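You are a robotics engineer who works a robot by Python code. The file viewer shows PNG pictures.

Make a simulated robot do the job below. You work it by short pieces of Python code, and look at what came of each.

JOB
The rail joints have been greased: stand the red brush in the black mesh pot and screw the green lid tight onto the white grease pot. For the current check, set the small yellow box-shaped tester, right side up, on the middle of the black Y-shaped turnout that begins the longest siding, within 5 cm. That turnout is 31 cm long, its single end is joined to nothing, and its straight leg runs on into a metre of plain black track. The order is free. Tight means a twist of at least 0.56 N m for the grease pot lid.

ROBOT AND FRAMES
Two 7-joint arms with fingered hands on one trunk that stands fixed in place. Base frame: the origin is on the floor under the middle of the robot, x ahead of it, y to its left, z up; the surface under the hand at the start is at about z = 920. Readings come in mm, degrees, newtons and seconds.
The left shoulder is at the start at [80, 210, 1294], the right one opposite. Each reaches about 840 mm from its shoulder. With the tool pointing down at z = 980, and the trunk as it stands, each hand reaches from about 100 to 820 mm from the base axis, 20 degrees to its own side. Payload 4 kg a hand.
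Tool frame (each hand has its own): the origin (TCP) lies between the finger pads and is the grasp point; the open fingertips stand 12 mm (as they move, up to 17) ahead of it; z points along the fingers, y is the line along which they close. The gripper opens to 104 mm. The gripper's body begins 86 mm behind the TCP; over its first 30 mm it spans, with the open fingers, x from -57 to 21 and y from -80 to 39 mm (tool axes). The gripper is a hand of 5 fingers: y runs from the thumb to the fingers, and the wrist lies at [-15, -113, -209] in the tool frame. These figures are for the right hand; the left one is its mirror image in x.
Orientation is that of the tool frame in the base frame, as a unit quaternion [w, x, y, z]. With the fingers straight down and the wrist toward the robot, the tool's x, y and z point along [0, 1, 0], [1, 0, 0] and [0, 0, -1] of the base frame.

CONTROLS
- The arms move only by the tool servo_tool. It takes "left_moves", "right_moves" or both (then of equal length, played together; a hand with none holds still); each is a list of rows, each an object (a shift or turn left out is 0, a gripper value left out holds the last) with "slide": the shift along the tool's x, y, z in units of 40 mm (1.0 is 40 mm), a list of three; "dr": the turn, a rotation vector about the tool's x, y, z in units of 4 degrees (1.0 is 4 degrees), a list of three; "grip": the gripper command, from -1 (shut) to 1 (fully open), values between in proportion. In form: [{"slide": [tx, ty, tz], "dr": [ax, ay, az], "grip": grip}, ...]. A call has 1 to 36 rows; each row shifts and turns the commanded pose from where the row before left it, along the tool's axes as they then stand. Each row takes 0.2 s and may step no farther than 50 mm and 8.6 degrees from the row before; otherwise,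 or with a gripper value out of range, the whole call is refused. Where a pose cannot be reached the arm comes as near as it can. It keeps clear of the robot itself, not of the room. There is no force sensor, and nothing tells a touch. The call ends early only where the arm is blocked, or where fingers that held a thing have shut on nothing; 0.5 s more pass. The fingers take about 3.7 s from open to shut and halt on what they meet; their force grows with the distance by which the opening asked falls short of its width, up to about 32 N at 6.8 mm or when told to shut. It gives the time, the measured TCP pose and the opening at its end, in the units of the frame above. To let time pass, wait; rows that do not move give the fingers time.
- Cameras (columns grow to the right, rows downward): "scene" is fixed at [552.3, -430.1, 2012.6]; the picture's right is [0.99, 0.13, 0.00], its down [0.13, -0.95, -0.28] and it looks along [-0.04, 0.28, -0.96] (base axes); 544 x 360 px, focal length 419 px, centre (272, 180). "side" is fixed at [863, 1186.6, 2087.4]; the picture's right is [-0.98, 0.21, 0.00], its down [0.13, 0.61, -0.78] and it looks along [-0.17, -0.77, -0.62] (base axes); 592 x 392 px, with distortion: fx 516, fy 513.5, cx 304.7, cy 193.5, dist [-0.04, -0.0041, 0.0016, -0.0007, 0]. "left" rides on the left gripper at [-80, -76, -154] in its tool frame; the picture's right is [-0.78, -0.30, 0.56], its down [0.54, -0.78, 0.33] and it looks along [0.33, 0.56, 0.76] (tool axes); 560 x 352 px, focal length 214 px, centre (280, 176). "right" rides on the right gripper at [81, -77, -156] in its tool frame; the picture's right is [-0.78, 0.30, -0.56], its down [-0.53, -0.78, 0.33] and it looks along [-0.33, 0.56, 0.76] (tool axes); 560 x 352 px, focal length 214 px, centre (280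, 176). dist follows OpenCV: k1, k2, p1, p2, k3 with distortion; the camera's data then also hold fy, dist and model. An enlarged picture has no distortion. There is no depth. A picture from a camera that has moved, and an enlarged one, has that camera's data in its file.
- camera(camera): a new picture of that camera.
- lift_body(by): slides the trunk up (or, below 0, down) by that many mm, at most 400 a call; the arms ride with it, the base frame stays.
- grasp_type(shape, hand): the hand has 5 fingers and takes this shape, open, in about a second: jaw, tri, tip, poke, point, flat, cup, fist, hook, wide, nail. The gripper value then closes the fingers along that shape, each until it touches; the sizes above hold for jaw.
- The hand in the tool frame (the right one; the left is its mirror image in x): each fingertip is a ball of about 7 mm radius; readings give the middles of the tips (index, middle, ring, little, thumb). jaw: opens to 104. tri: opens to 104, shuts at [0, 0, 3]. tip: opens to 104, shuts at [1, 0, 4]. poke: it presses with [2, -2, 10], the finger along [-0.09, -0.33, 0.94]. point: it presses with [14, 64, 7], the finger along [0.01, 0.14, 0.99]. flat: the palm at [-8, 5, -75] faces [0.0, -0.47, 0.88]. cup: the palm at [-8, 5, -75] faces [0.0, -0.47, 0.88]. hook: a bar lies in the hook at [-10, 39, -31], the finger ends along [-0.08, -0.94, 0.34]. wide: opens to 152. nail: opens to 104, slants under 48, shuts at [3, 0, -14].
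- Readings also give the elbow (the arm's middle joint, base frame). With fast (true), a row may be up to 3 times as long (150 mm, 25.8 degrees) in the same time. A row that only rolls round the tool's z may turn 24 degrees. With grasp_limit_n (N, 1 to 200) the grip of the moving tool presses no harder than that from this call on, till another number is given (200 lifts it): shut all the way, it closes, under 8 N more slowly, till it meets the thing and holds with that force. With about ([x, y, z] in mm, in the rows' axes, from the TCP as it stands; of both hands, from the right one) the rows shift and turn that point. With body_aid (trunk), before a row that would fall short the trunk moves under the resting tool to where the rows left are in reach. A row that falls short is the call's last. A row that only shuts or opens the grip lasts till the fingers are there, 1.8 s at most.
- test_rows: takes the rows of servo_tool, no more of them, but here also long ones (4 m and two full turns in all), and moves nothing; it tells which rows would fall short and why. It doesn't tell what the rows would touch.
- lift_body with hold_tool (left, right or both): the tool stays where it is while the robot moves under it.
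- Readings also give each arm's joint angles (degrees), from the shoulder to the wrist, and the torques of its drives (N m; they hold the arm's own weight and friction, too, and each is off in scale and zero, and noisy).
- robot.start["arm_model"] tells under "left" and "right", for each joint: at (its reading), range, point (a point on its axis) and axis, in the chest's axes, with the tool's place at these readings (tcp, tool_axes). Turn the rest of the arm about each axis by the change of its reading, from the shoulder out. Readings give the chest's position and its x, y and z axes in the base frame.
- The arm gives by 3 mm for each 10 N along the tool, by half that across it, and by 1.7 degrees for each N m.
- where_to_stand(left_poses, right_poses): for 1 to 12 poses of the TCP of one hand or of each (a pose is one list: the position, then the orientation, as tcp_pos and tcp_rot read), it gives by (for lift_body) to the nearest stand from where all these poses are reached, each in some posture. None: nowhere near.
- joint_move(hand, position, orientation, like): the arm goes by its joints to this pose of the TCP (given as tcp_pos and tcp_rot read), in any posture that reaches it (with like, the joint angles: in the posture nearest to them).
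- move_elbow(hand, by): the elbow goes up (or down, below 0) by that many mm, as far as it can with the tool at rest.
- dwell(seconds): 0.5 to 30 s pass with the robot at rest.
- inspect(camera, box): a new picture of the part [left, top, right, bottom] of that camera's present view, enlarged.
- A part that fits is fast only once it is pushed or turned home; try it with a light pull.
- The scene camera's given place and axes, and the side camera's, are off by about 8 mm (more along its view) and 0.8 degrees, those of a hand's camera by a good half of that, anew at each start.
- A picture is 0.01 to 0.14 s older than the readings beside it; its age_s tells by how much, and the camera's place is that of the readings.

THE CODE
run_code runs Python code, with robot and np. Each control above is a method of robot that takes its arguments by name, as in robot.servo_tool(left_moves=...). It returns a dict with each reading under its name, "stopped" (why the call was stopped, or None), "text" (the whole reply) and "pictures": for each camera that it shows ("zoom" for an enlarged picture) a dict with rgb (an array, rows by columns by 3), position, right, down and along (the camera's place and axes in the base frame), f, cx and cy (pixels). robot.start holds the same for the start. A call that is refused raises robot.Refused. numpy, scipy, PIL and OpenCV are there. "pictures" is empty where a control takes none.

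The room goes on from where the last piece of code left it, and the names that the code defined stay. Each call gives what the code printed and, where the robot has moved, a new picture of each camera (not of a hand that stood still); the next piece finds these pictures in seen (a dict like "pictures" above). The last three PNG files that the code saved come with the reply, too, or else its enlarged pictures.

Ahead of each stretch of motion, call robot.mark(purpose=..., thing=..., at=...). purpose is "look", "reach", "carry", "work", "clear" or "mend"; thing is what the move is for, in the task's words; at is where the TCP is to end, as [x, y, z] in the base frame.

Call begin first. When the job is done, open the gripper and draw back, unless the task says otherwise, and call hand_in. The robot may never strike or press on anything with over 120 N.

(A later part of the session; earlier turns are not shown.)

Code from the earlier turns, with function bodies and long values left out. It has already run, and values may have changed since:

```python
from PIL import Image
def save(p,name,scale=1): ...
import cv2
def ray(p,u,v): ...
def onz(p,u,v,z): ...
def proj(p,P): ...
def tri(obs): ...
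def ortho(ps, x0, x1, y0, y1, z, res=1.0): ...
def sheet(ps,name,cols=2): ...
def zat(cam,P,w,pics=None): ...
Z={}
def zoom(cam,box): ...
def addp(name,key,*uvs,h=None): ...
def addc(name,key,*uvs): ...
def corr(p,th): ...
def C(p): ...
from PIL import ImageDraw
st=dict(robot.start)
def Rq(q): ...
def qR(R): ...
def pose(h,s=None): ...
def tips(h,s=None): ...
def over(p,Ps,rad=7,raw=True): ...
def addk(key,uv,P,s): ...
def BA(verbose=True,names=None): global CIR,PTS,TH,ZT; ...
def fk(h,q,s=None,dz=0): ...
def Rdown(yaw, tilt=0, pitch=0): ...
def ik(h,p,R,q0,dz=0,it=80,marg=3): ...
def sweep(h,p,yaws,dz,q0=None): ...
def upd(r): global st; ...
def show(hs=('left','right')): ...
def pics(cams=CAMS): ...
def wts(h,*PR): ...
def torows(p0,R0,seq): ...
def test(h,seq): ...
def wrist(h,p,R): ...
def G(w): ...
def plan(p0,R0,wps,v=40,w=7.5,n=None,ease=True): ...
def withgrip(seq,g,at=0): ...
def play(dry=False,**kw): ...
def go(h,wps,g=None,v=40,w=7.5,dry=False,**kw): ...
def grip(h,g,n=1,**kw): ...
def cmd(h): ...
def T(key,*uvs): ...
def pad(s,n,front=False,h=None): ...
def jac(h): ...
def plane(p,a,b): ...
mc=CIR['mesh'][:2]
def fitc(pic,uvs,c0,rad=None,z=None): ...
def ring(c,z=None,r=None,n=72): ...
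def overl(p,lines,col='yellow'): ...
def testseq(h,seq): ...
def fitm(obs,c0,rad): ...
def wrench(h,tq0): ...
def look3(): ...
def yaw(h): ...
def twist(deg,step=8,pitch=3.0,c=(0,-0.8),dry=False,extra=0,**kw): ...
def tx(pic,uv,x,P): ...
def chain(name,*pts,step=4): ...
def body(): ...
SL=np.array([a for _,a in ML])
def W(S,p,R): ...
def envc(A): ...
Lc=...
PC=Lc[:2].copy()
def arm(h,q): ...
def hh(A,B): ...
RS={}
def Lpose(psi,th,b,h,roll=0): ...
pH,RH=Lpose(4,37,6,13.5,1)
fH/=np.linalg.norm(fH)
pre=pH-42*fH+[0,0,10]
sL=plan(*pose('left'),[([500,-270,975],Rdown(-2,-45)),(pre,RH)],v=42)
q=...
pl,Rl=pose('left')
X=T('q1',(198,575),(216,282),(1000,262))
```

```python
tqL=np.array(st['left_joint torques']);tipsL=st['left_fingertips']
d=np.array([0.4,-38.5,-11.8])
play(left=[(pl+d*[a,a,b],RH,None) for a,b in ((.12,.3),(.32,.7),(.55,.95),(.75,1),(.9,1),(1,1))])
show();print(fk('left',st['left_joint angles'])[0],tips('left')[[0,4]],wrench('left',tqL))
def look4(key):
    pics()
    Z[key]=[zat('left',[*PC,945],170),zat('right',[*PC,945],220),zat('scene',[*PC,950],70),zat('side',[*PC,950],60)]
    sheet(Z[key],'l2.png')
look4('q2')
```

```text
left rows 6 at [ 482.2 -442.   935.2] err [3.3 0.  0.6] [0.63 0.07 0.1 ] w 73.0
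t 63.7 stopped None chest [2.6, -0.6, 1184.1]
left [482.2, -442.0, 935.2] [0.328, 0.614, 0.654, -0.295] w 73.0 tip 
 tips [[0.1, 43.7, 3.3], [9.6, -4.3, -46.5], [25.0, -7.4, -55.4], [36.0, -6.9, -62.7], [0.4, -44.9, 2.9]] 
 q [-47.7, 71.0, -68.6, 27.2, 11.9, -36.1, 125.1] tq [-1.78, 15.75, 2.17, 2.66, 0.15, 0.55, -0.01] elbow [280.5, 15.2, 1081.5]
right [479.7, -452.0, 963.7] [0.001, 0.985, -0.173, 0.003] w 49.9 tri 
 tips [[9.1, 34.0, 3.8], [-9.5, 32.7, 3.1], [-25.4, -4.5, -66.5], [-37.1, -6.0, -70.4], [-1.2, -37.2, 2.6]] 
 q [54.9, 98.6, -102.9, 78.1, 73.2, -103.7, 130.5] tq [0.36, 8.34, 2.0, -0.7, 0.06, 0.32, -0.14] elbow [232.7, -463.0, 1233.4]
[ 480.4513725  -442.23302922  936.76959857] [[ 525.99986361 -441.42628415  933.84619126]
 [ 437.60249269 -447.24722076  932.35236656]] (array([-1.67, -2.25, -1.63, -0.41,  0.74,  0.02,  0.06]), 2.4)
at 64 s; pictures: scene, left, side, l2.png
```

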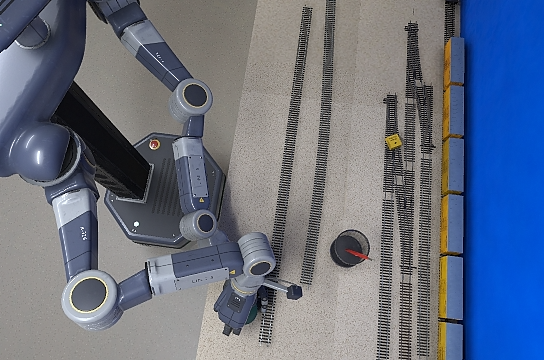

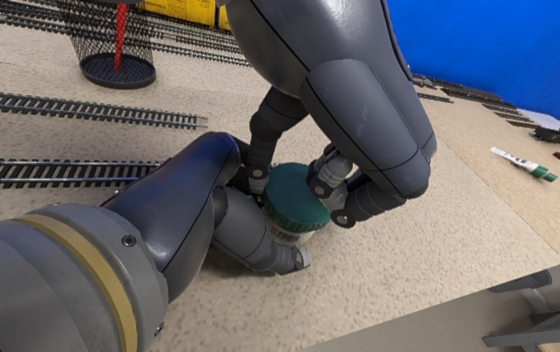

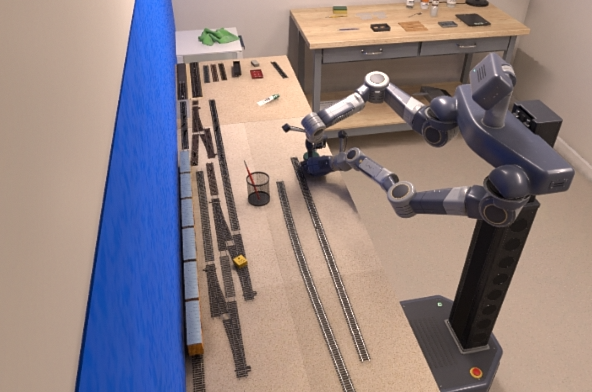

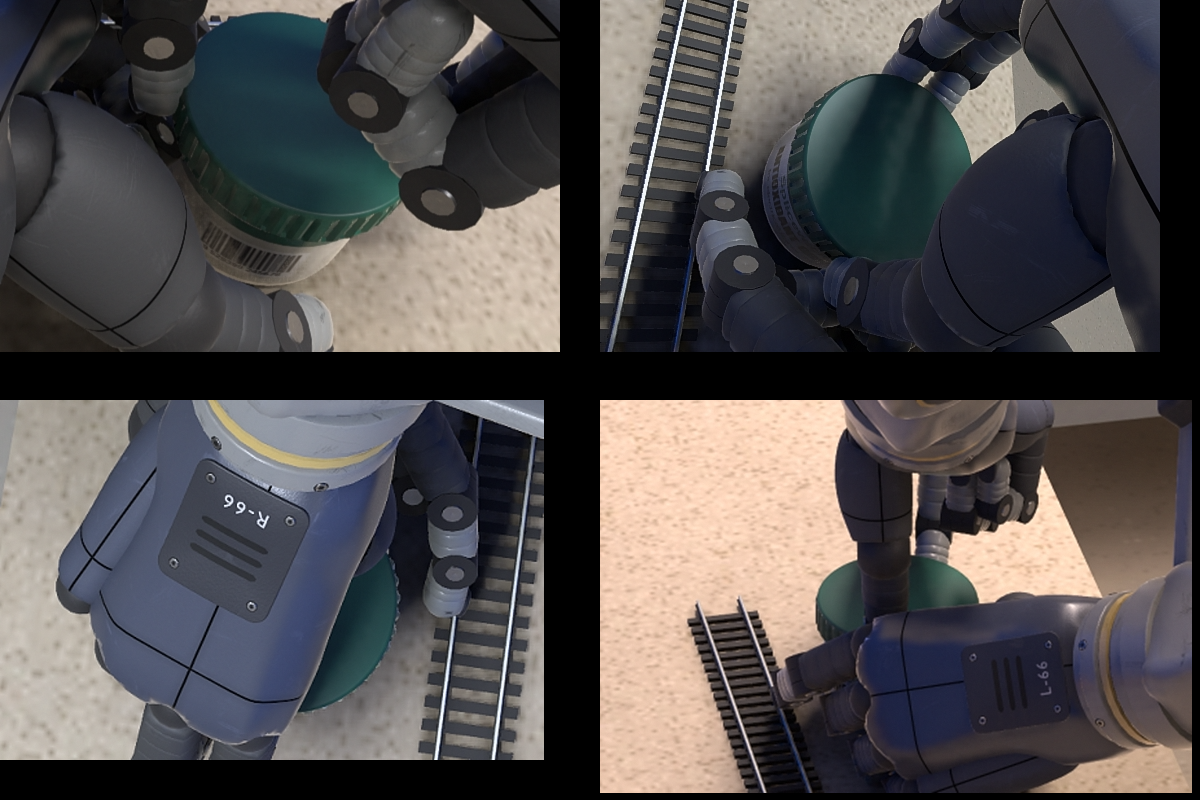

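```python
print(T('q2',(446,595),(721,191)))
pl,Rl=pose('left')
robot.mark(purpose='work',thing='white grease pot',at=list(pl+[-1.5,-1,0]))
play(left=[(pl+[-1.5,-1,0],Rl,None),(pl+[-1.5,-1,0],Rl,-1)],grasp_limit_n=28)
show();print(tips('left')[[0,4]])
look4('q3')
twist(80,dry=True)
```

```text
(array([ 526.1, -442.6,  933.3]), [1.0, 1.0])
left rows 2 at [ 480.2 -445.4  934.9] err [-0.5 -2.4 -0.3] [-0.33  0.03 -0.29] w 43.2
t 65.8 stopped None chest [2.9, -1.1, 1184.1]
left [480.2, -445.4, 934.9] [0.329, 0.615, 0.652, -0.298] w 43.2 tip 
 tips [[2.4, 30.8, 3.8], [8.6, -3.1, -52.2], [24.2, -6.2, -61.4], [36.0, -7.2, -67.4], [1.2, -31.9, 3.2]] 
 q [-48.0, 71.0, -68.6, 26.9, 11.8, -35.6, 125.1] tq [-1.46, 16.04, 1.86, 3.8, -0.09, 0.5, 0.06] elbow [281.1, 11.5, 1079.6]
right [479.6, -452.2, 963.9] [-0.001, 0.985, -0.172, 0.003] w 50.2 tri 
 tips [[9.1, 34.0, 3.8], [-9.5, 32.7, 3.1], [-25.4, -4.5, -66.5], [-37.1, -6.0, -70.4], [-0.1, -37.1, 2.8]] 
 q [55.0, 98.6, -102.8, 78.3, 73.3, -103.7, 130.3] tq [0.73, 7.99, 2.28, -0.99, 0.02, 0.63, -0.08] elbow [232.6, -464.2, 1231.9]
[[ 511.09974669 -444.91794069  931.18337882]
 [ 448.54122958 -449.3253995   931.49360979]]
every row is in reach
right fingertips at the last pose, as now bent (base frame): [[443.0, -454.0, 953.0], [448.0, -436.0, 954.0], [487.0, -427.0, 1023.0], [491.0, -416.0, 1027.0], [515.0, -457.0, 954.0]]
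at 66 s; pictures: scene, left, side, l2.png
```

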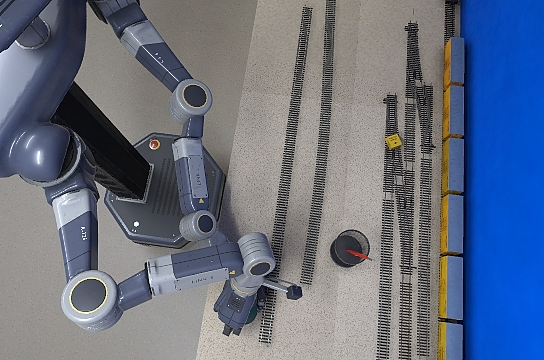

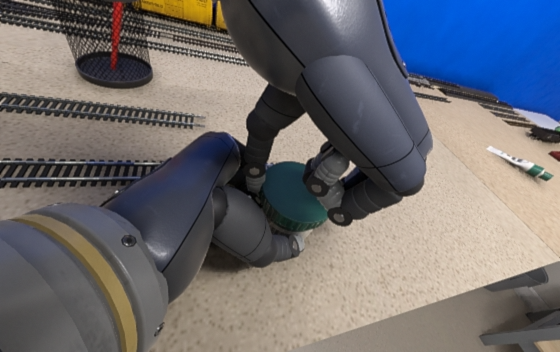

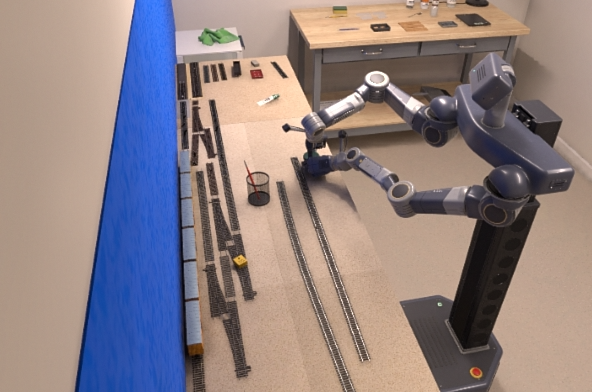

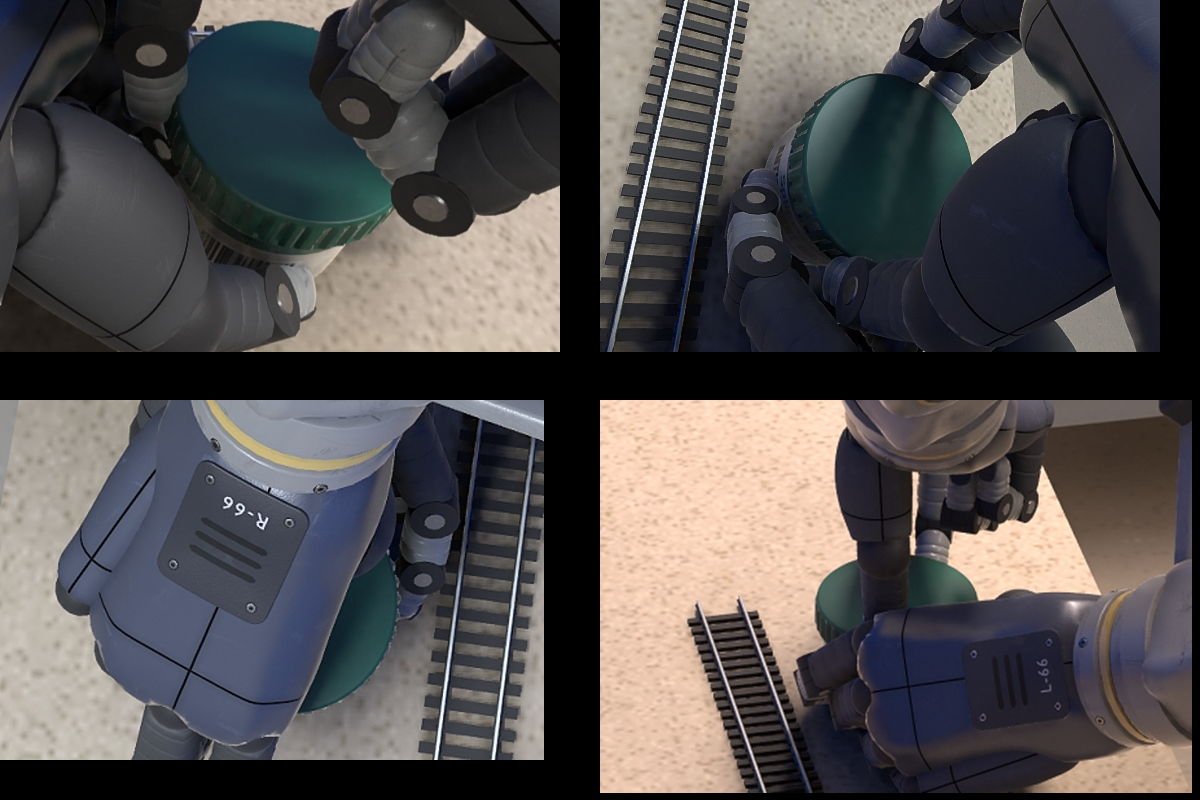

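```python
pl,Rl=pose('left')
for n,X in (('PIP',T('q3',(434,522),(763,254))),('DIP',T('q3',(422,580),(756,198)))):
    c=X[0]+7.5*Rl[:,0]; print(n,X,(Rl.T@(c-pl)).round(1),'radial',np.linalg.norm(c[:2]-PC).round(1),'az',np.degrees(np.arctan2(*(c[:2]-PC)[::-1])).round(),c[2].round(1))
ML=body()+chain('index',(2,31,4,7),(-1,36,-12,7.5),(-3,38,-33,8),(-8,27,-72,9))+chain('thumb',(1,-32,3,7.5),(0,-39,-16,8.5),(0,-42,-51,11),(0,-39,-79,15))+chain('middle',(11,29,-73,9),(11,27,-28,8),(10,3,-32,7.5),(9,-3,-52,7))
NL=np.array([n for n,_ in ML]);SL=np.array([a for _,a in ML])
A=W(SL,pl+[0,1.2,0],Rl)
for y in sorted(RS): print(y,hh(A,RS[y]))
```

```text
PIP (array([ 519.9, -421.8,  961.8]), [1.2, 1.2]) [ -0.7  41.6 -32.5] radial 52.5 az 40.0 955.8
DIP (array([ 518.5, -439.2,  945.6]), [1.2, 1.2]) [ 1.7 38.8 -9. ] radial 42.0 az 23.0 939.6
-190 (-0.3, 'thumb', 'middle')
-180 (2.6, 'thumb', 'middle')
-170 (5.5, 'index', 'thumb')
-160 (1.0, 'index', 'thumb')
-150 (-2.8, 'index', 'thumb')
-140 (-4.3, 'index', 'thumb')
-130 (-3.2, 'index', 'thumb')
-120 (-2.0, 'index', 'thumb')
-110 (0.0, 'palm', 'thumb')
-100 (-0.8, 'middle', 'thumb')
-90 (-3.5, 'middle', 'thumb')
-80 (-2.2, 'middle', 'thumb')
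-70 (-1.6, 'cam', 'wrist')
-60 (-8.0, 'cam', 'wrist')
-50 (-9.8, 'cam', 'wrist')
-40 (-6.2, 'cam', 'wrist')
-30 (-2.2, 'thumb', 'thumb')
at 66 s; pictures: none, as the robot has not moved
```

```python
robot.mark(purpose='work',thing='green lid',at=[*PC,963.5])
def marks():
    return [zoom('left',[250,170,350,232.9]),zoom('right',[205,165,325,240.4])]
M0=marks()
twist(12,step=4,pitch=4)
show()
look4('q4')
M1=marks();sheet(M0+M1,'a.png')
```

```text
yaw -121.5 stopped None
t 66.9 stopped None chest [1.8, -1.5, 1181.9]
left [479.4, -446.4, 933.4] [0.325, 0.616, 0.652, -0.3] w 44.6 tip 
 tips [[-1.8, 31.3, 4.0], [8.4, -3.0, -58.7], [25.1, -3.7, -65.0], [37.3, -5.2, -70.6], [-0.7, -30.8, 3.4]] 
 q [-47.7, 71.0, -68.3, 27.4, 12.7, -35.7, 124.2] tq [-1.33, 16.96, 2.17, 3.49, -0.3, 0.54, 0.01] elbow [282.7, 15.8, 1079.1]
right [478.8, -452.9, 963.8] [0.002, 0.962, -0.271, 0.002] w 49.2 tri 
 tips [[9.0, 32.8, 4.2], [-7.5, 34.2, 2.6], [-25.4, -4.5, -66.5], [-37.1, -6.0, -70.4], [-2.7, -36.9, 3.0]] 
 q [51.0, 100.8, -107.3, 71.6, 81.4, -105.3, 138.2] tq [-0.47, 8.09, 1.91, 0.12, 0.89, 0.02, -0.06] elbow [248.8, -447.6, 1244.1]
at 67 s; pictures: scene, right, side, l2.png, a.png
```

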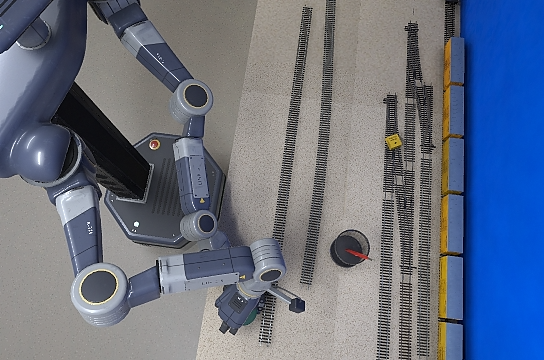

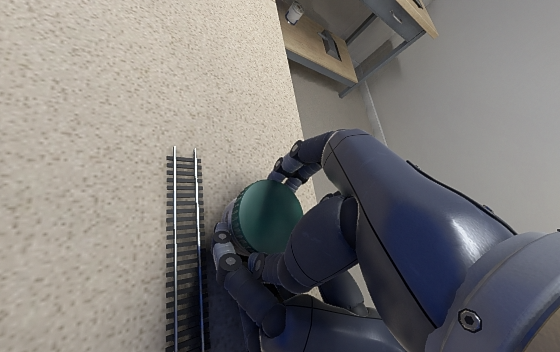

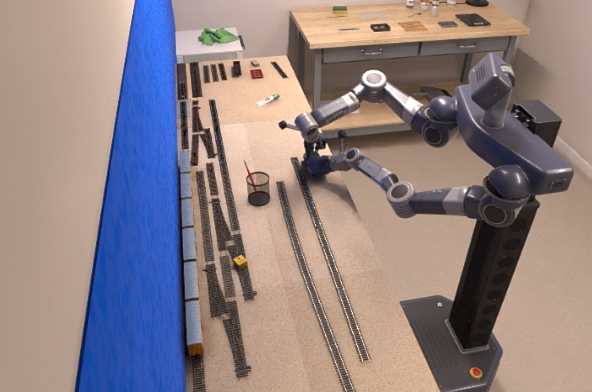

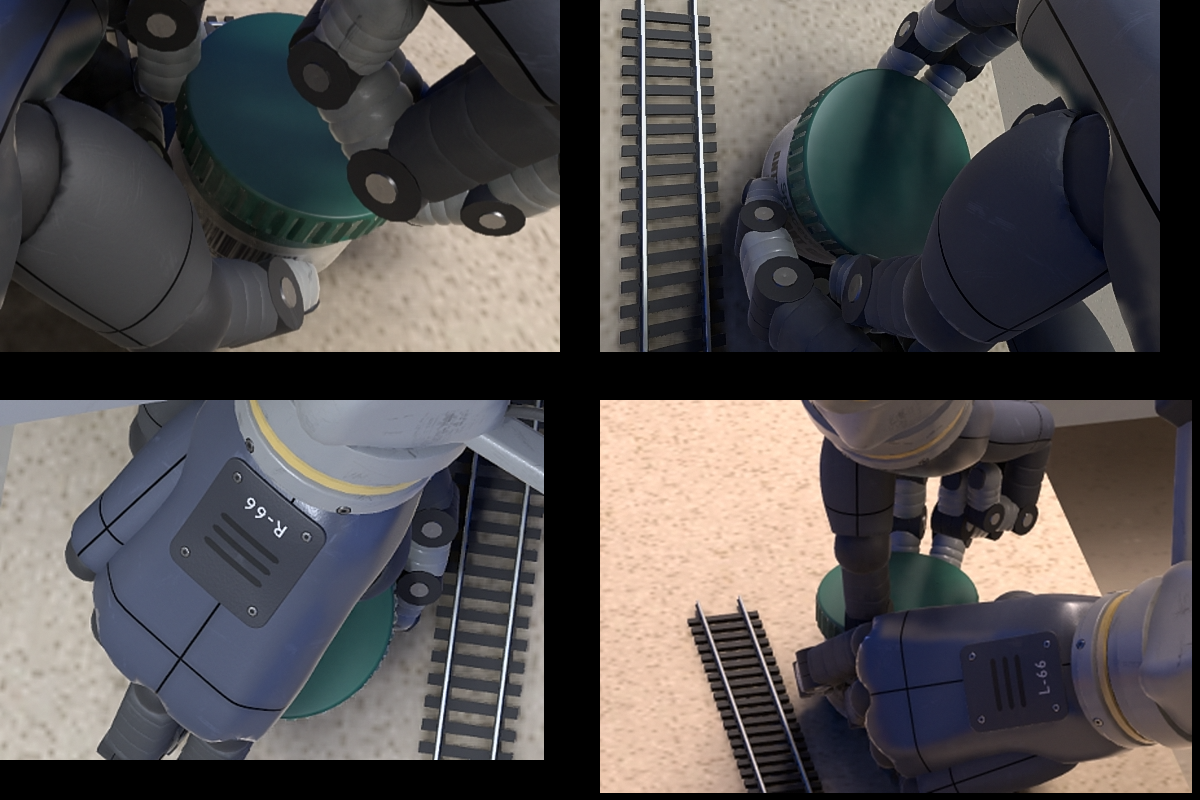

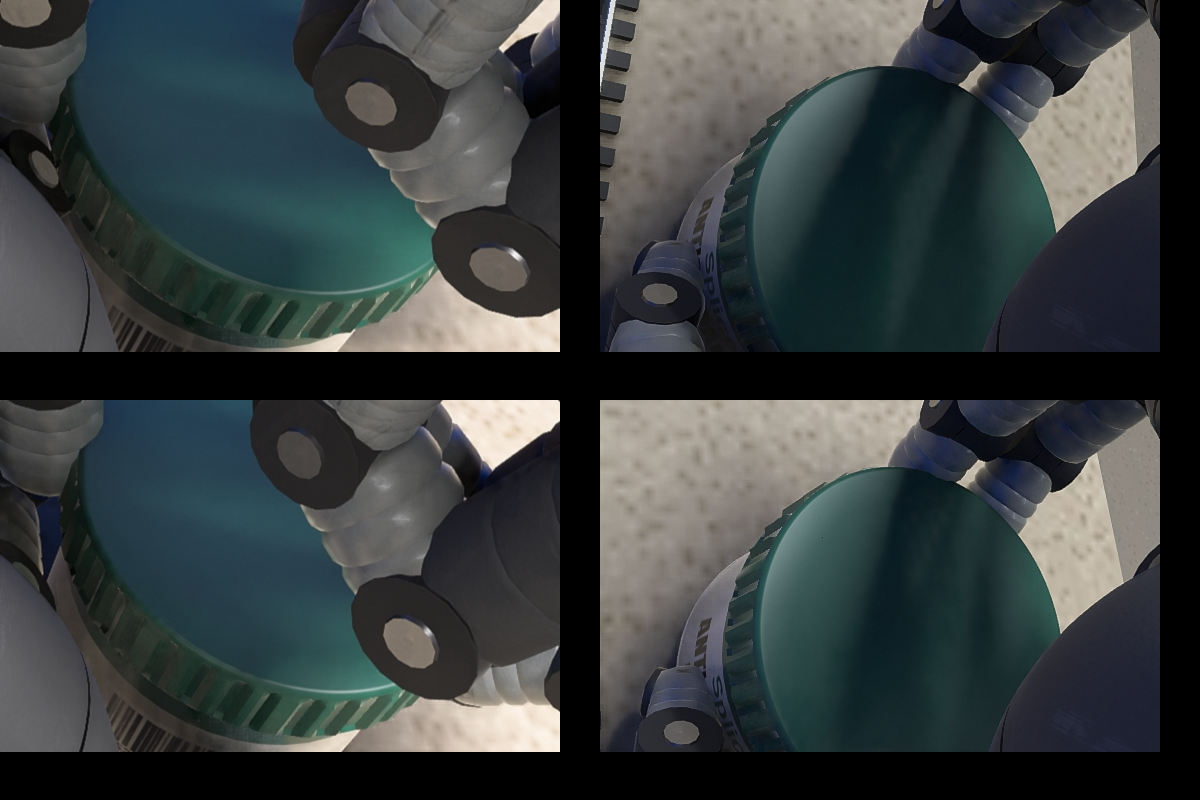

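```python
pl,Rl=pose('left');pr,Rr=pose('right')
for n,X in (('PIP',T('q4',(432,527),(785,276))),('DIP',T('q4',(419,589),(764,214)))):
    c=X[0]+7.5*Rl[:,0]; print(n,X,(Rl.T@(c-pl)).round(1),'in right tool',(Rr.T@(c-pr)).round(1),'radial',np.linalg.norm(c[:2]-pr[:2]).round(1))
sheet([zoom('right',[200,235,300,297.9]),zoom('left',[215,140,295,190.3]),zat('scene',[510,-420,960],30),zat('side',[510,-420,960],30)],'a.png')
```

```text
PIP (array([ 518.9, -423.8,  958. ]), [1.7, 1.7]) [  0.5  41.  -30.7] in right tool [ 16.4 -49.6  11.7] radial 52.2
DIP (array([ 517.5, -442.5,  942.1]), [1.6, 1.6]) [ 1.8 38.3 -6.3] in right tool [ 24.9 -32.9  27.7] radial 41.3
at 67 s; pictures: a.png
```

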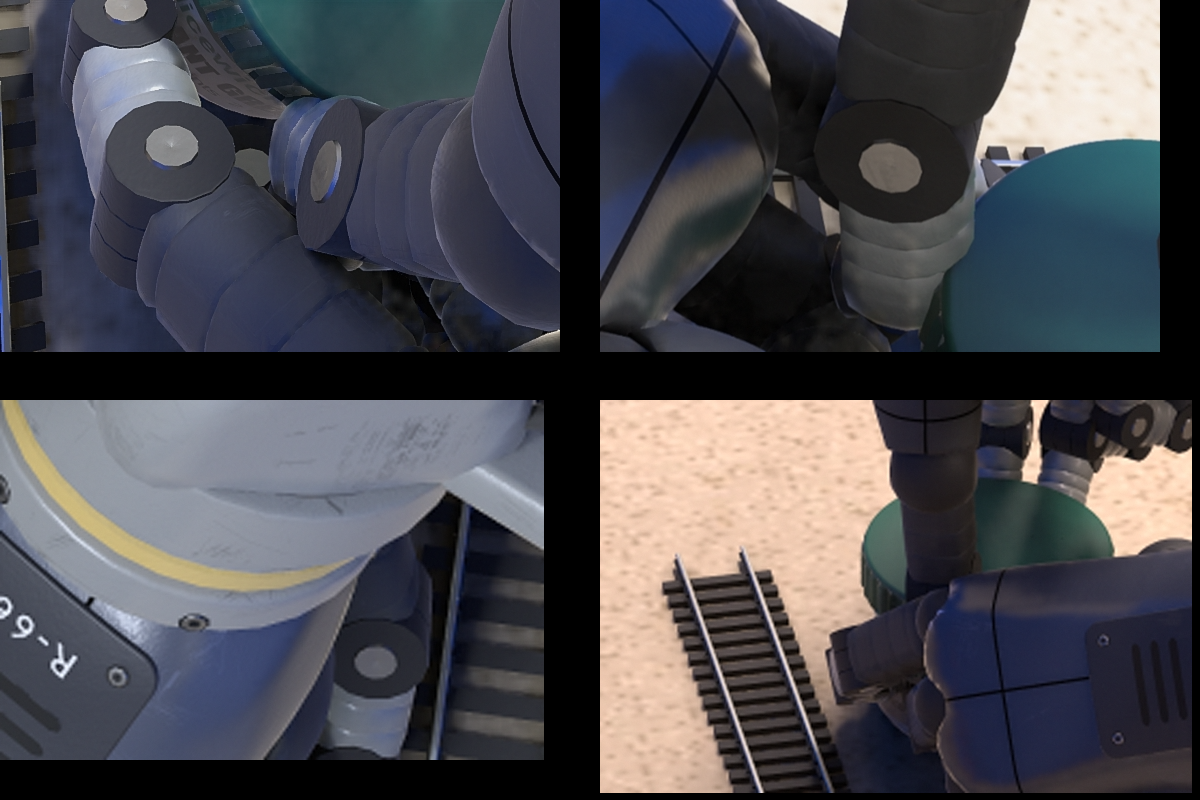

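```python
twist(24,step=5,pitch=4)
show()
look4('q5')
M2=marks();sheet(M1+M2,'a.png')
```

```text
yaw -144.6 stopped None
t 68.4 stopped None chest [2.8, -1.9, 1183.2]
left [477.6, -446.0, 935.0] [0.322, 0.619, 0.647, -0.306] w 45.2 tip 
 tips [[-2.9, 30.9, 3.8], [8.4, -3.0, -58.7], [24.5, -3.7, -66.9], [37.0, -6.2, -70.3], [1.9, -30.8, 4.1]] 
 q [-47.2, 70.8, -68.1, 27.7, 13.7, -34.7, 123.1] tq [-1.32, 16.45, 2.13, 3.05, -0.3, 0.05, -0.06] elbow [283.7, 14.0, 1076.7]
right [479.4, -453.2, 963.5] [0.0, 0.889, -0.459, 0.002] w 48.9 tri 
 tips [[11.2, 33.6, 3.8], [-6.9, 34.4, 2.7], [-25.4, -4.5, -66.5], [-37.1, -6.0, -70.4], [-7.1, -35.6, 2.4]] 
 q [44.6, 101.9, -115.2, 57.4, 96.5, -108.7, 151.0] tq [-1.34, 7.02, 3.97, -0.24, 1.57, 0.91, 0.29] elbow [275.6, -428.9, 1254.7]
at 68 s; pictures: scene, right, side, l2.png, a.png
```

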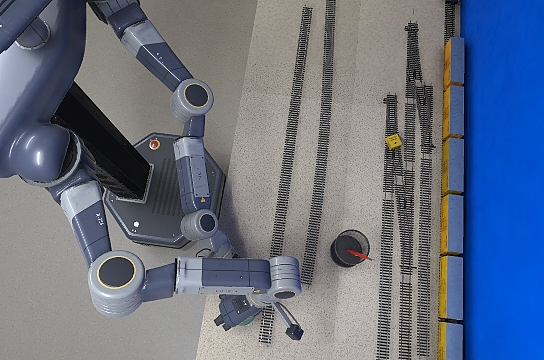

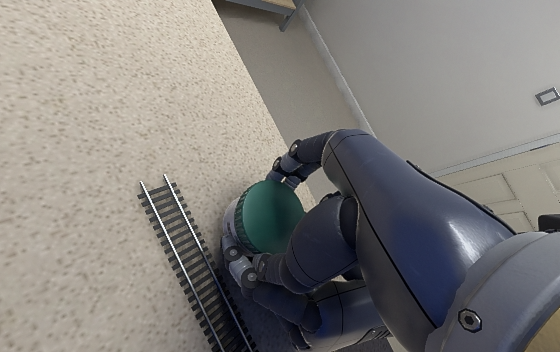

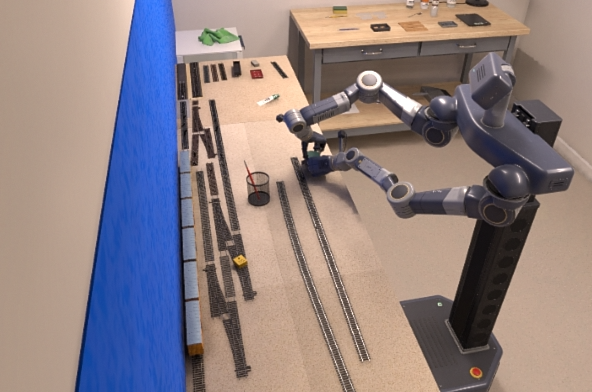

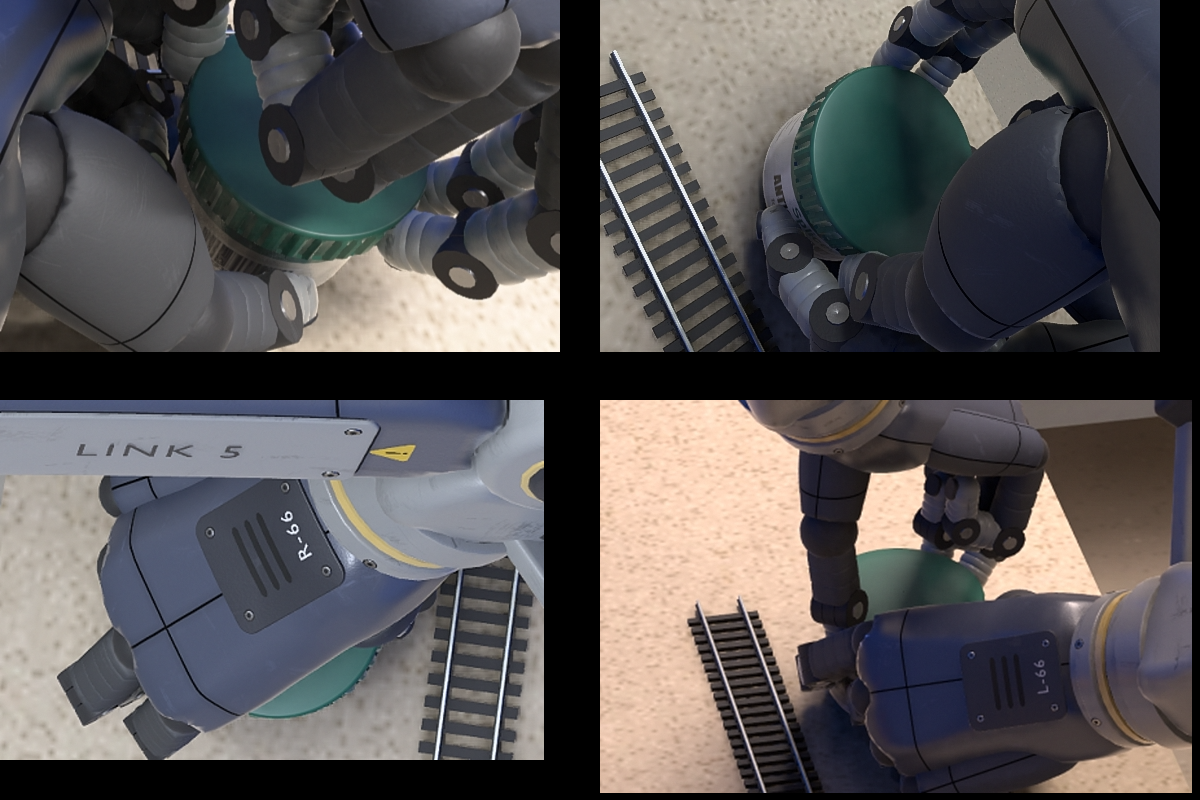

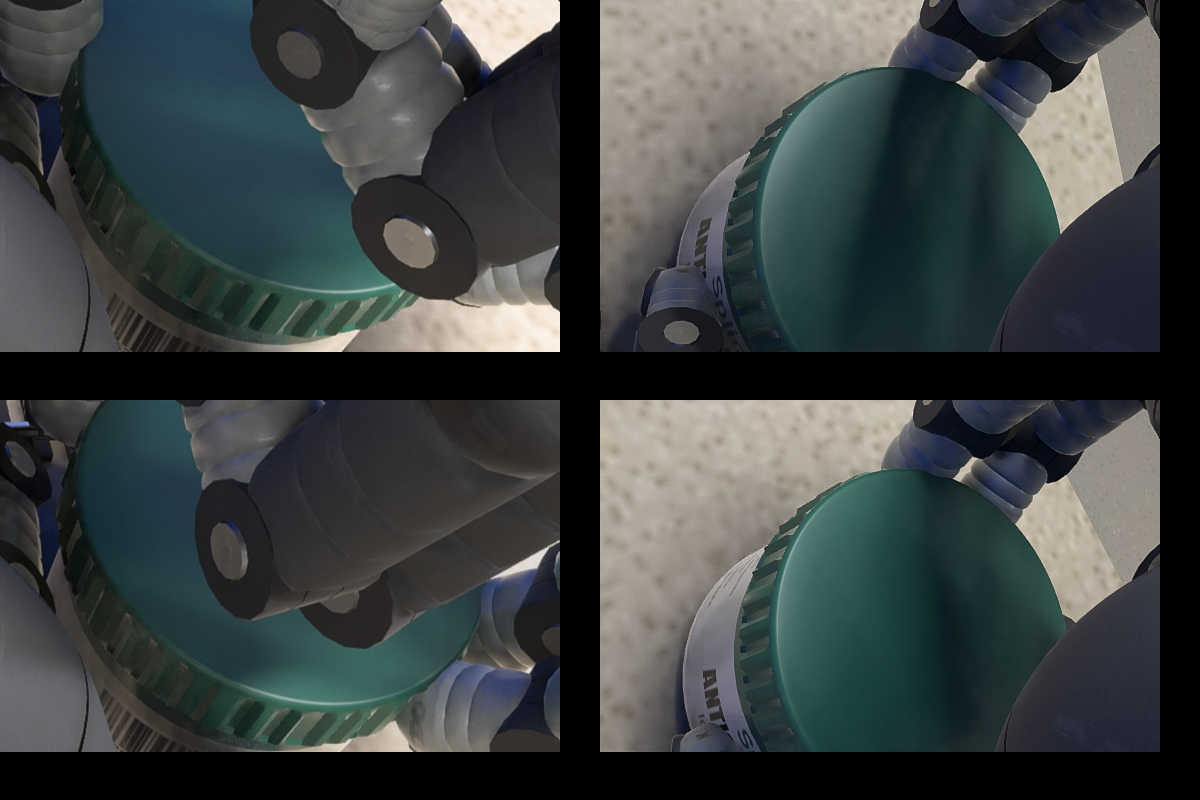

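```python
FR=[([62.9,73.6,-34.8,112.8,67.2,-115.4,24.9],[-0.33,10.29,4.25,0.22,-0.28,1.06,-0.155]),([62.9,73.6,-34.8,112.8,67.2,-115.4,24.9],[0.4,9.94,3.87,0.28,-0.4,1.18,-0.12]),
([19.1,66.1,-66.6,82.8,83.1,-77.5,-35.1],[-0.1,11.48,6.77,3.44,0.56,0.76,-0.06]),([19.3,66.5,-66.3,83.0,83.4,-78.0,-34.9],[-1.22,11.74,6.9,2.64,0.41,0.86,-0.07]),
([44.0,75.4,-55.1,72.5,64.4,-42.6,-79.4],[-0.33,13.33,6.66,3.3,0.0,1.68,-0.04]),([47.0,60.4,-61.4,76.8,56.6,-32.8,-81.5],[-0.7,12.68,6.64,4.25,-0.02,1.77,-0.01]),
([39.3,64.2,-63.8,96.0,89.4,-87.9,-39.8],[0.39,10.35,6.5,2.25,0.52,0.87,-0.11]),([54.8,89.7,-85.0,34.6,116.2,-115.1,-122.6],[-0.22,14.88,4.48,0.98,0.53,-0.5,-0.12]),([53.8,88.3,-85.2,33.2,115.0,-114.1,-123.8],[-0.16,15.27,4.13,0.57,0.69,-0.44,-0.1])]
FL=[([21.9,92.2,-52.6,99.1,59.1,-113.5,60.2],[-0.19,12.69,4.2,-0.22,-0.62,0.32,-0.06]),([21.9,92.2,-52.5,99.1,59.1,-113.6,60.2],[-0.12,12.11,4.22,-0.62,-0.72,0.38,-0.07]),
([25.9,81.7,-89.7,76.5,38.7,-48.1,-2.9],[0.19,15.51,5.53,1.28,-0.49,0.6,-0.06]),([1.2,80.9,-85.4,29.6,65.3,-29.8,-39.6],[0.5,18.89,2.9,1.38,-0.1,0.89,0.0]),([-1.5,80.2,-84.3,25.1,67.1,-28.6,-42.9],[-0.18,19.54,2.48,1.67,-0.08,0.96,0.0]),
([36.9,87.9,-79.0,63.5,79.2,-57.4,-25.1],[-0.3,16.07,5.6,0.75,-0.01,0.85,-0.07]),([-36.4,67.5,-71.3,46.4,9.7,-43.8,126.6],[-0.11,18.0,3.8,3.07,-0.59,0.53,-0.07])]
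SG=np.array([.5,.5,.4,.4,.12,.12,.03])
def reg(h,q):
    p,R,P,A=fk(h,q); up=np.array([0,0,1.]); cols=[]
    for v,last in ((R[:,0],7),(R[:,1],7),(R[:,2],7),((P[5]-P[3])/300,4),((P[3]-P[1])/300,2)):
        cols.append([A[i]@np.cross(v,up) if i<last else 0 for i in range(7)])
    return np.c_[np.array(cols).T,np.eye(7)]
GP={}
for h,F in (('right',FR),('left',FL)):
    Y=np.vstack([reg(h,q)/SG[:,None] for q,t in F]);y=np.concatenate([np.array(t)/SG for q,t in F])
    Y=np.vstack([Y,np.c_[np.zeros((7,5)),np.diag(.5/SG)]]);y=np.r_[y,np.zeros(7)]
    GP[h]=np.linalg.lstsq(Y,y,rcond=None)[0];print(GP[h].round(2),np.std([np.array(t)-reg(h,q)@GP[h] for q,t in F],0).round(2))
def west(h,q=None,t=None):
    q=q or st[h+'_joint angles'];t=t or st[h+'_joint torques']
    p,R,P,A=fk(h,q); c=np.array([*PC,960 if h=='right' else 932]); Jt=np.c_[np.cross(A,(c-P)/1000),A]
    d=np.array(t)-reg(h,q)@GP[h]; M=np.vstack([Jt/SG[:,None],np.diag(1/np.array([8,8,20,.3,.3,2]))])
    w=np.linalg.lstsq(M,np.r_[d/SG,np.zeros(6)],rcond=None)[0]; return w.round(2),np.sqrt(np.linalg.inv(M.T@M)[5,5]).round(2)
for q,t in (([67.6,85.9,-82.9,50.7,119.6,-95.5,-92.5],[-0.68,11.97,4.54,1.3,0.55,-0.24,-0.04]),([77.5,84.8,-83.4,65.8,116.5,-78.8,-68.6],[-0.12,9.12,3.04,1.38,0.06,-0.05,-0.04]),([84.4,99.8,-100.4,100.2,68.5,-51.7,53.3],[-1.24,8.7,3.36,0.22,-0.04,0.26,-0.07]),([55.1,98.7,-102.8,78.4,73.2,-103.7,130.5],[-0.68,8.44,2.7,-1.2,0.43,0.22,-0.07]),([51.0,100.8,-107.3,71.6,81.4,-105.3,138.2],[-0.47,8.09,1.91,0.12,0.89,0.02,-0.06])): print(west('right',q,t))
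print('now',west('right'),west('left'))
```

```text
[-0.01  1.01  1.23  5.98 11.2  -0.23  0.31  0.62  0.27 -0.08  0.1  -0.09] [0.47 0.32 0.32 0.25 0.1  0.1  0.03]
[ 0.04  0.73  0.91  5.96 13.27 -0.04  0.19 -0.59  0.2   0.03  0.02 -0.03] [0.26 0.37 0.19 0.24 0.08 0.04 0.02]
(array([-1.08,  1.49, -4.84, -0.06,  0.06,  0.  ]), np.float64(0.14))
(array([ -1.32,   1.78, -10.77,   0.02,  -0.16,  -0.15]), np.float64(0.15))
(array([ 1.32,  1.26, -9.75, -0.1 ,  0.02, -0.14]), np.float64(0.13))
(array([  1.71,  -0.47, -12.17,   0.13,   0.28,  -0.35]), np.float64(0.14))
(array([ -1.48,   1.35, -13.52,  -0.07,  -0.03,  -0.29]), np.float64(0.14))
now (array([  1.82,   4.17, -15.4 ,   0.06,  -0.08,  -0.85]), np.float64(0.13)) (array([-1.73, -1.28, -2.87,  0.12, -0.16,  0.62]), np.float64(0.26))
at 68 s; pictures: none, as the robot has not moved
```

```python
twist(10,step=2.5,pitch=0)
show();print(west('right'),west('left'))
look4('q6')
M3=marks();sheet(M2+M3,'a.png')
```

```text
yaw -156.7 stopped stopped in row 4 (left hand): the held thing left the tool; the commanded pose is now the measured one
t 70.4 stopped stopped in row 4 (left hand): the held thing left the tool; the commanded pose is now the measured one chest [3.9, -3.0, 1183.6]
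left [482.1, -439.4, 932.7] [0.325, 0.612, 0.66, -0.291] w 9.3 tip 
 tips [[-3.0, 0.7, -1.4], [8.4, -3.0, -58.7], [24.5, -4.6, -65.1], [37.0, -6.2, -70.3], [1.3, -6.9, 0.1]] 
 q [-46.8, 70.7, -68.6, 29.2, 11.8, -38.0, 124.9] tq [-0.86, 17.84, 2.0, 3.39, -0.5, 1.11, 0.09] elbow [286.4, 19.0, 1076.7]
right [479.0, -463.0, 966.1] [0.011, 0.835, -0.55, 0.014] w 47.9 tri 
 tips [[7.0, 37.1, 3.6], [-9.7, 30.8, 4.1], [-25.4, -4.5, -66.5], [-37.1, -6.0, -70.4], [16.8, -34.3, 2.3]] 
 q [42.7, 101.2, -116.9, 50.1, 100.9, -111.4, 158.0] tq [-1.33, 11.89, 4.3, 0.36, 1.21, -1.14, -0.4] elbow [284.1, -423.9, 1252.7]
(array([-3.56,  5.68, -3.75,  0.08, -0.12, -0.03]), np.float64(0.12)) (array([ 2.52, -6.81, -3.3 , -0.26, -0.08,  0.06]), np.float64(0.25))
at 73 s; pictures: scene, right, left, side, l2.png, a.png
```

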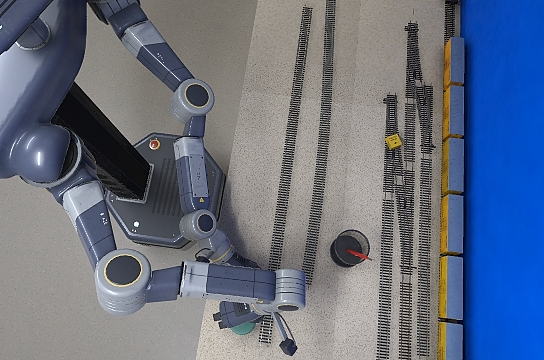

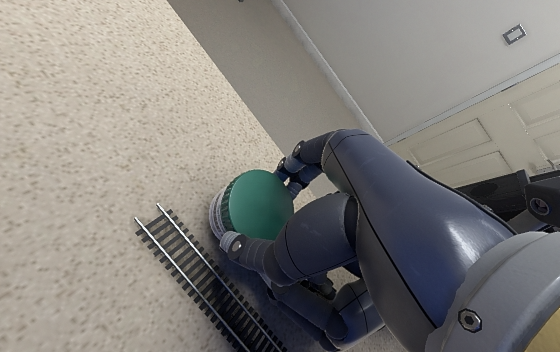

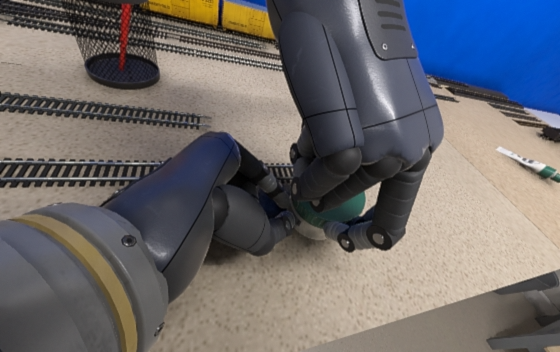

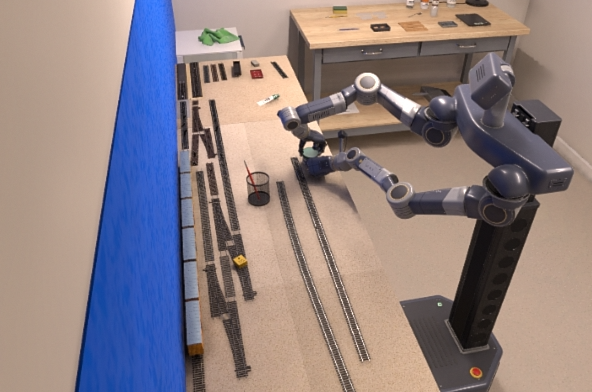

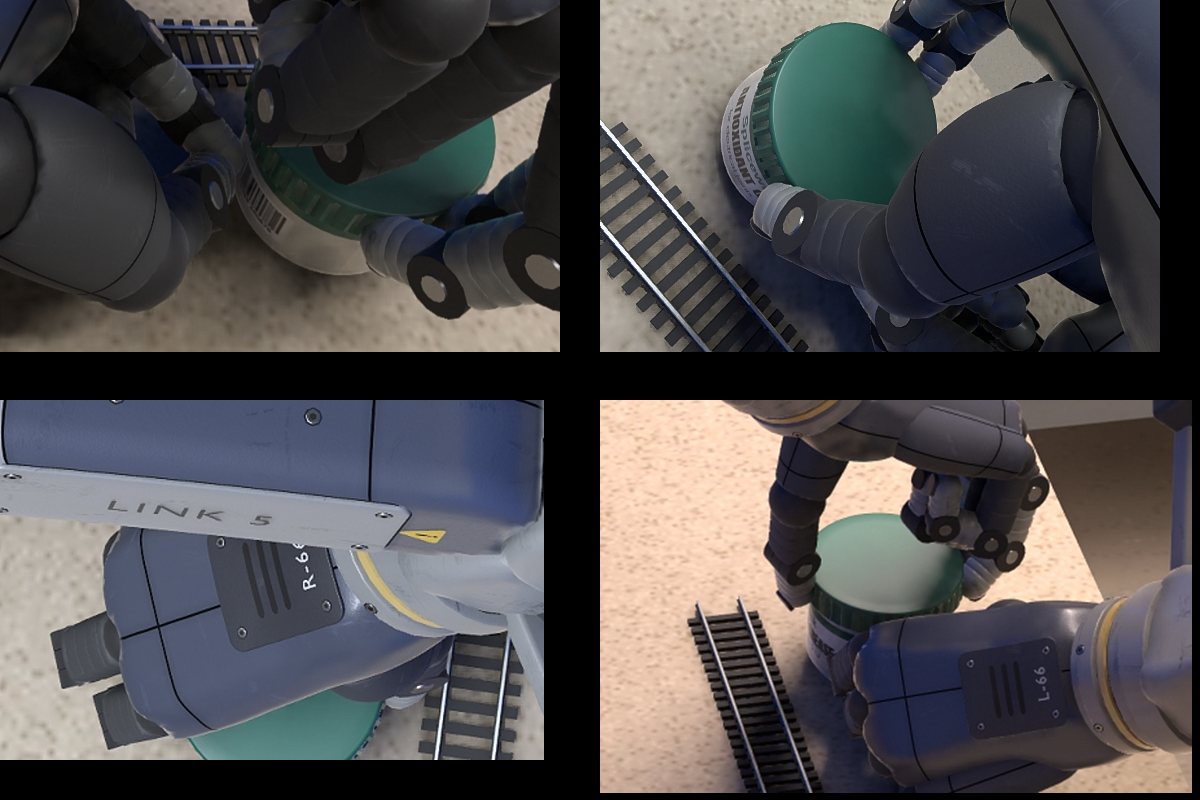

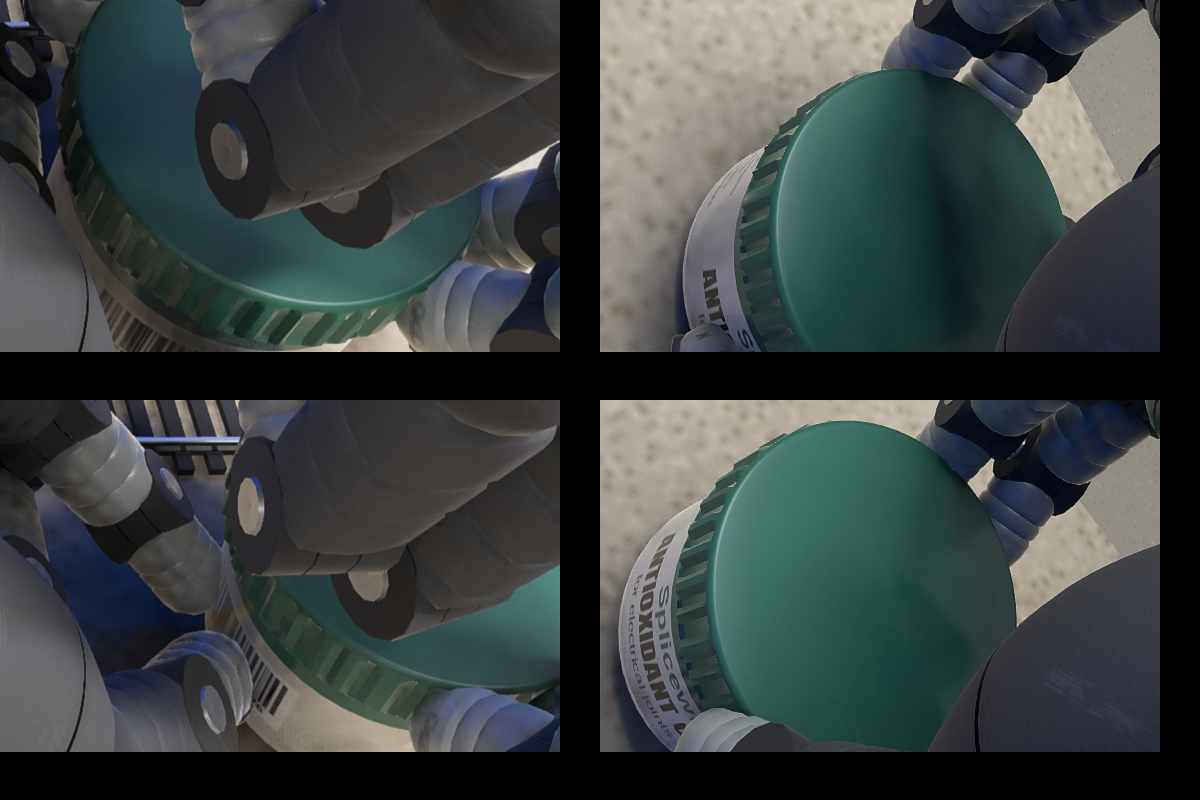

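```python
def unwrap(p,c,r,a0,a1,z0,z1,res=.1,axis=None):
    an=np.radians(np.arange(a0,a1,np.degrees(res/r)));zs=np.arange(z1,z0,-res);An,Zs=np.meshgrid(an,zs)
    P=np.stack([c[0]+r*np.cos(An),c[1]+r*np.sin(An),Zs],-1);uv=proj(C(p),P).astype('float32')-.5
    return cv2.remap(np.asarray(p['rgb']).astype('uint8'),uv[...,0],uv[...,1],cv2.INTER_CUBIC)
ims=[unwrap(Z[k][1],(479,-451.2),29,40,70,915,975) for k in ('pot','p2','p4','p5','p6','p7','p8','p9')]
ims2=[unwrap(Z[k][1],(479,-451.2),29,90,120,915,975) for k in ('pot','p2','p4','p5','p6','p7','p8','p9')]
for nm,I in (('a.png',ims),('b.png',ims2)):
    im=Image.fromarray(np.hstack(I));d=ImageDraw.Draw(im)
    for z in range(915,976,5): d.line([(0,(975-z)*10),(8,(975-z)*10)],fill='red');d.text((10,(975-z)*10-5),str(z),fill='red')
    im.save(nm)
a,b,c,d=Z['q6']
print(fitm([(d,288,114),(d,288,213),(d,213,165),(d,362,163),(b,242,23),(b,174,123),(b,336,120),(c,381,305),(c,190,340),(c,350,358),(a,495,145)],[480,-475,965],31.7))
```

```text
(array([ 479.1, -472.9,  966.9,   31.7]), np.float64(4.74))
at 73 s; pictures: a.png, b.png
```

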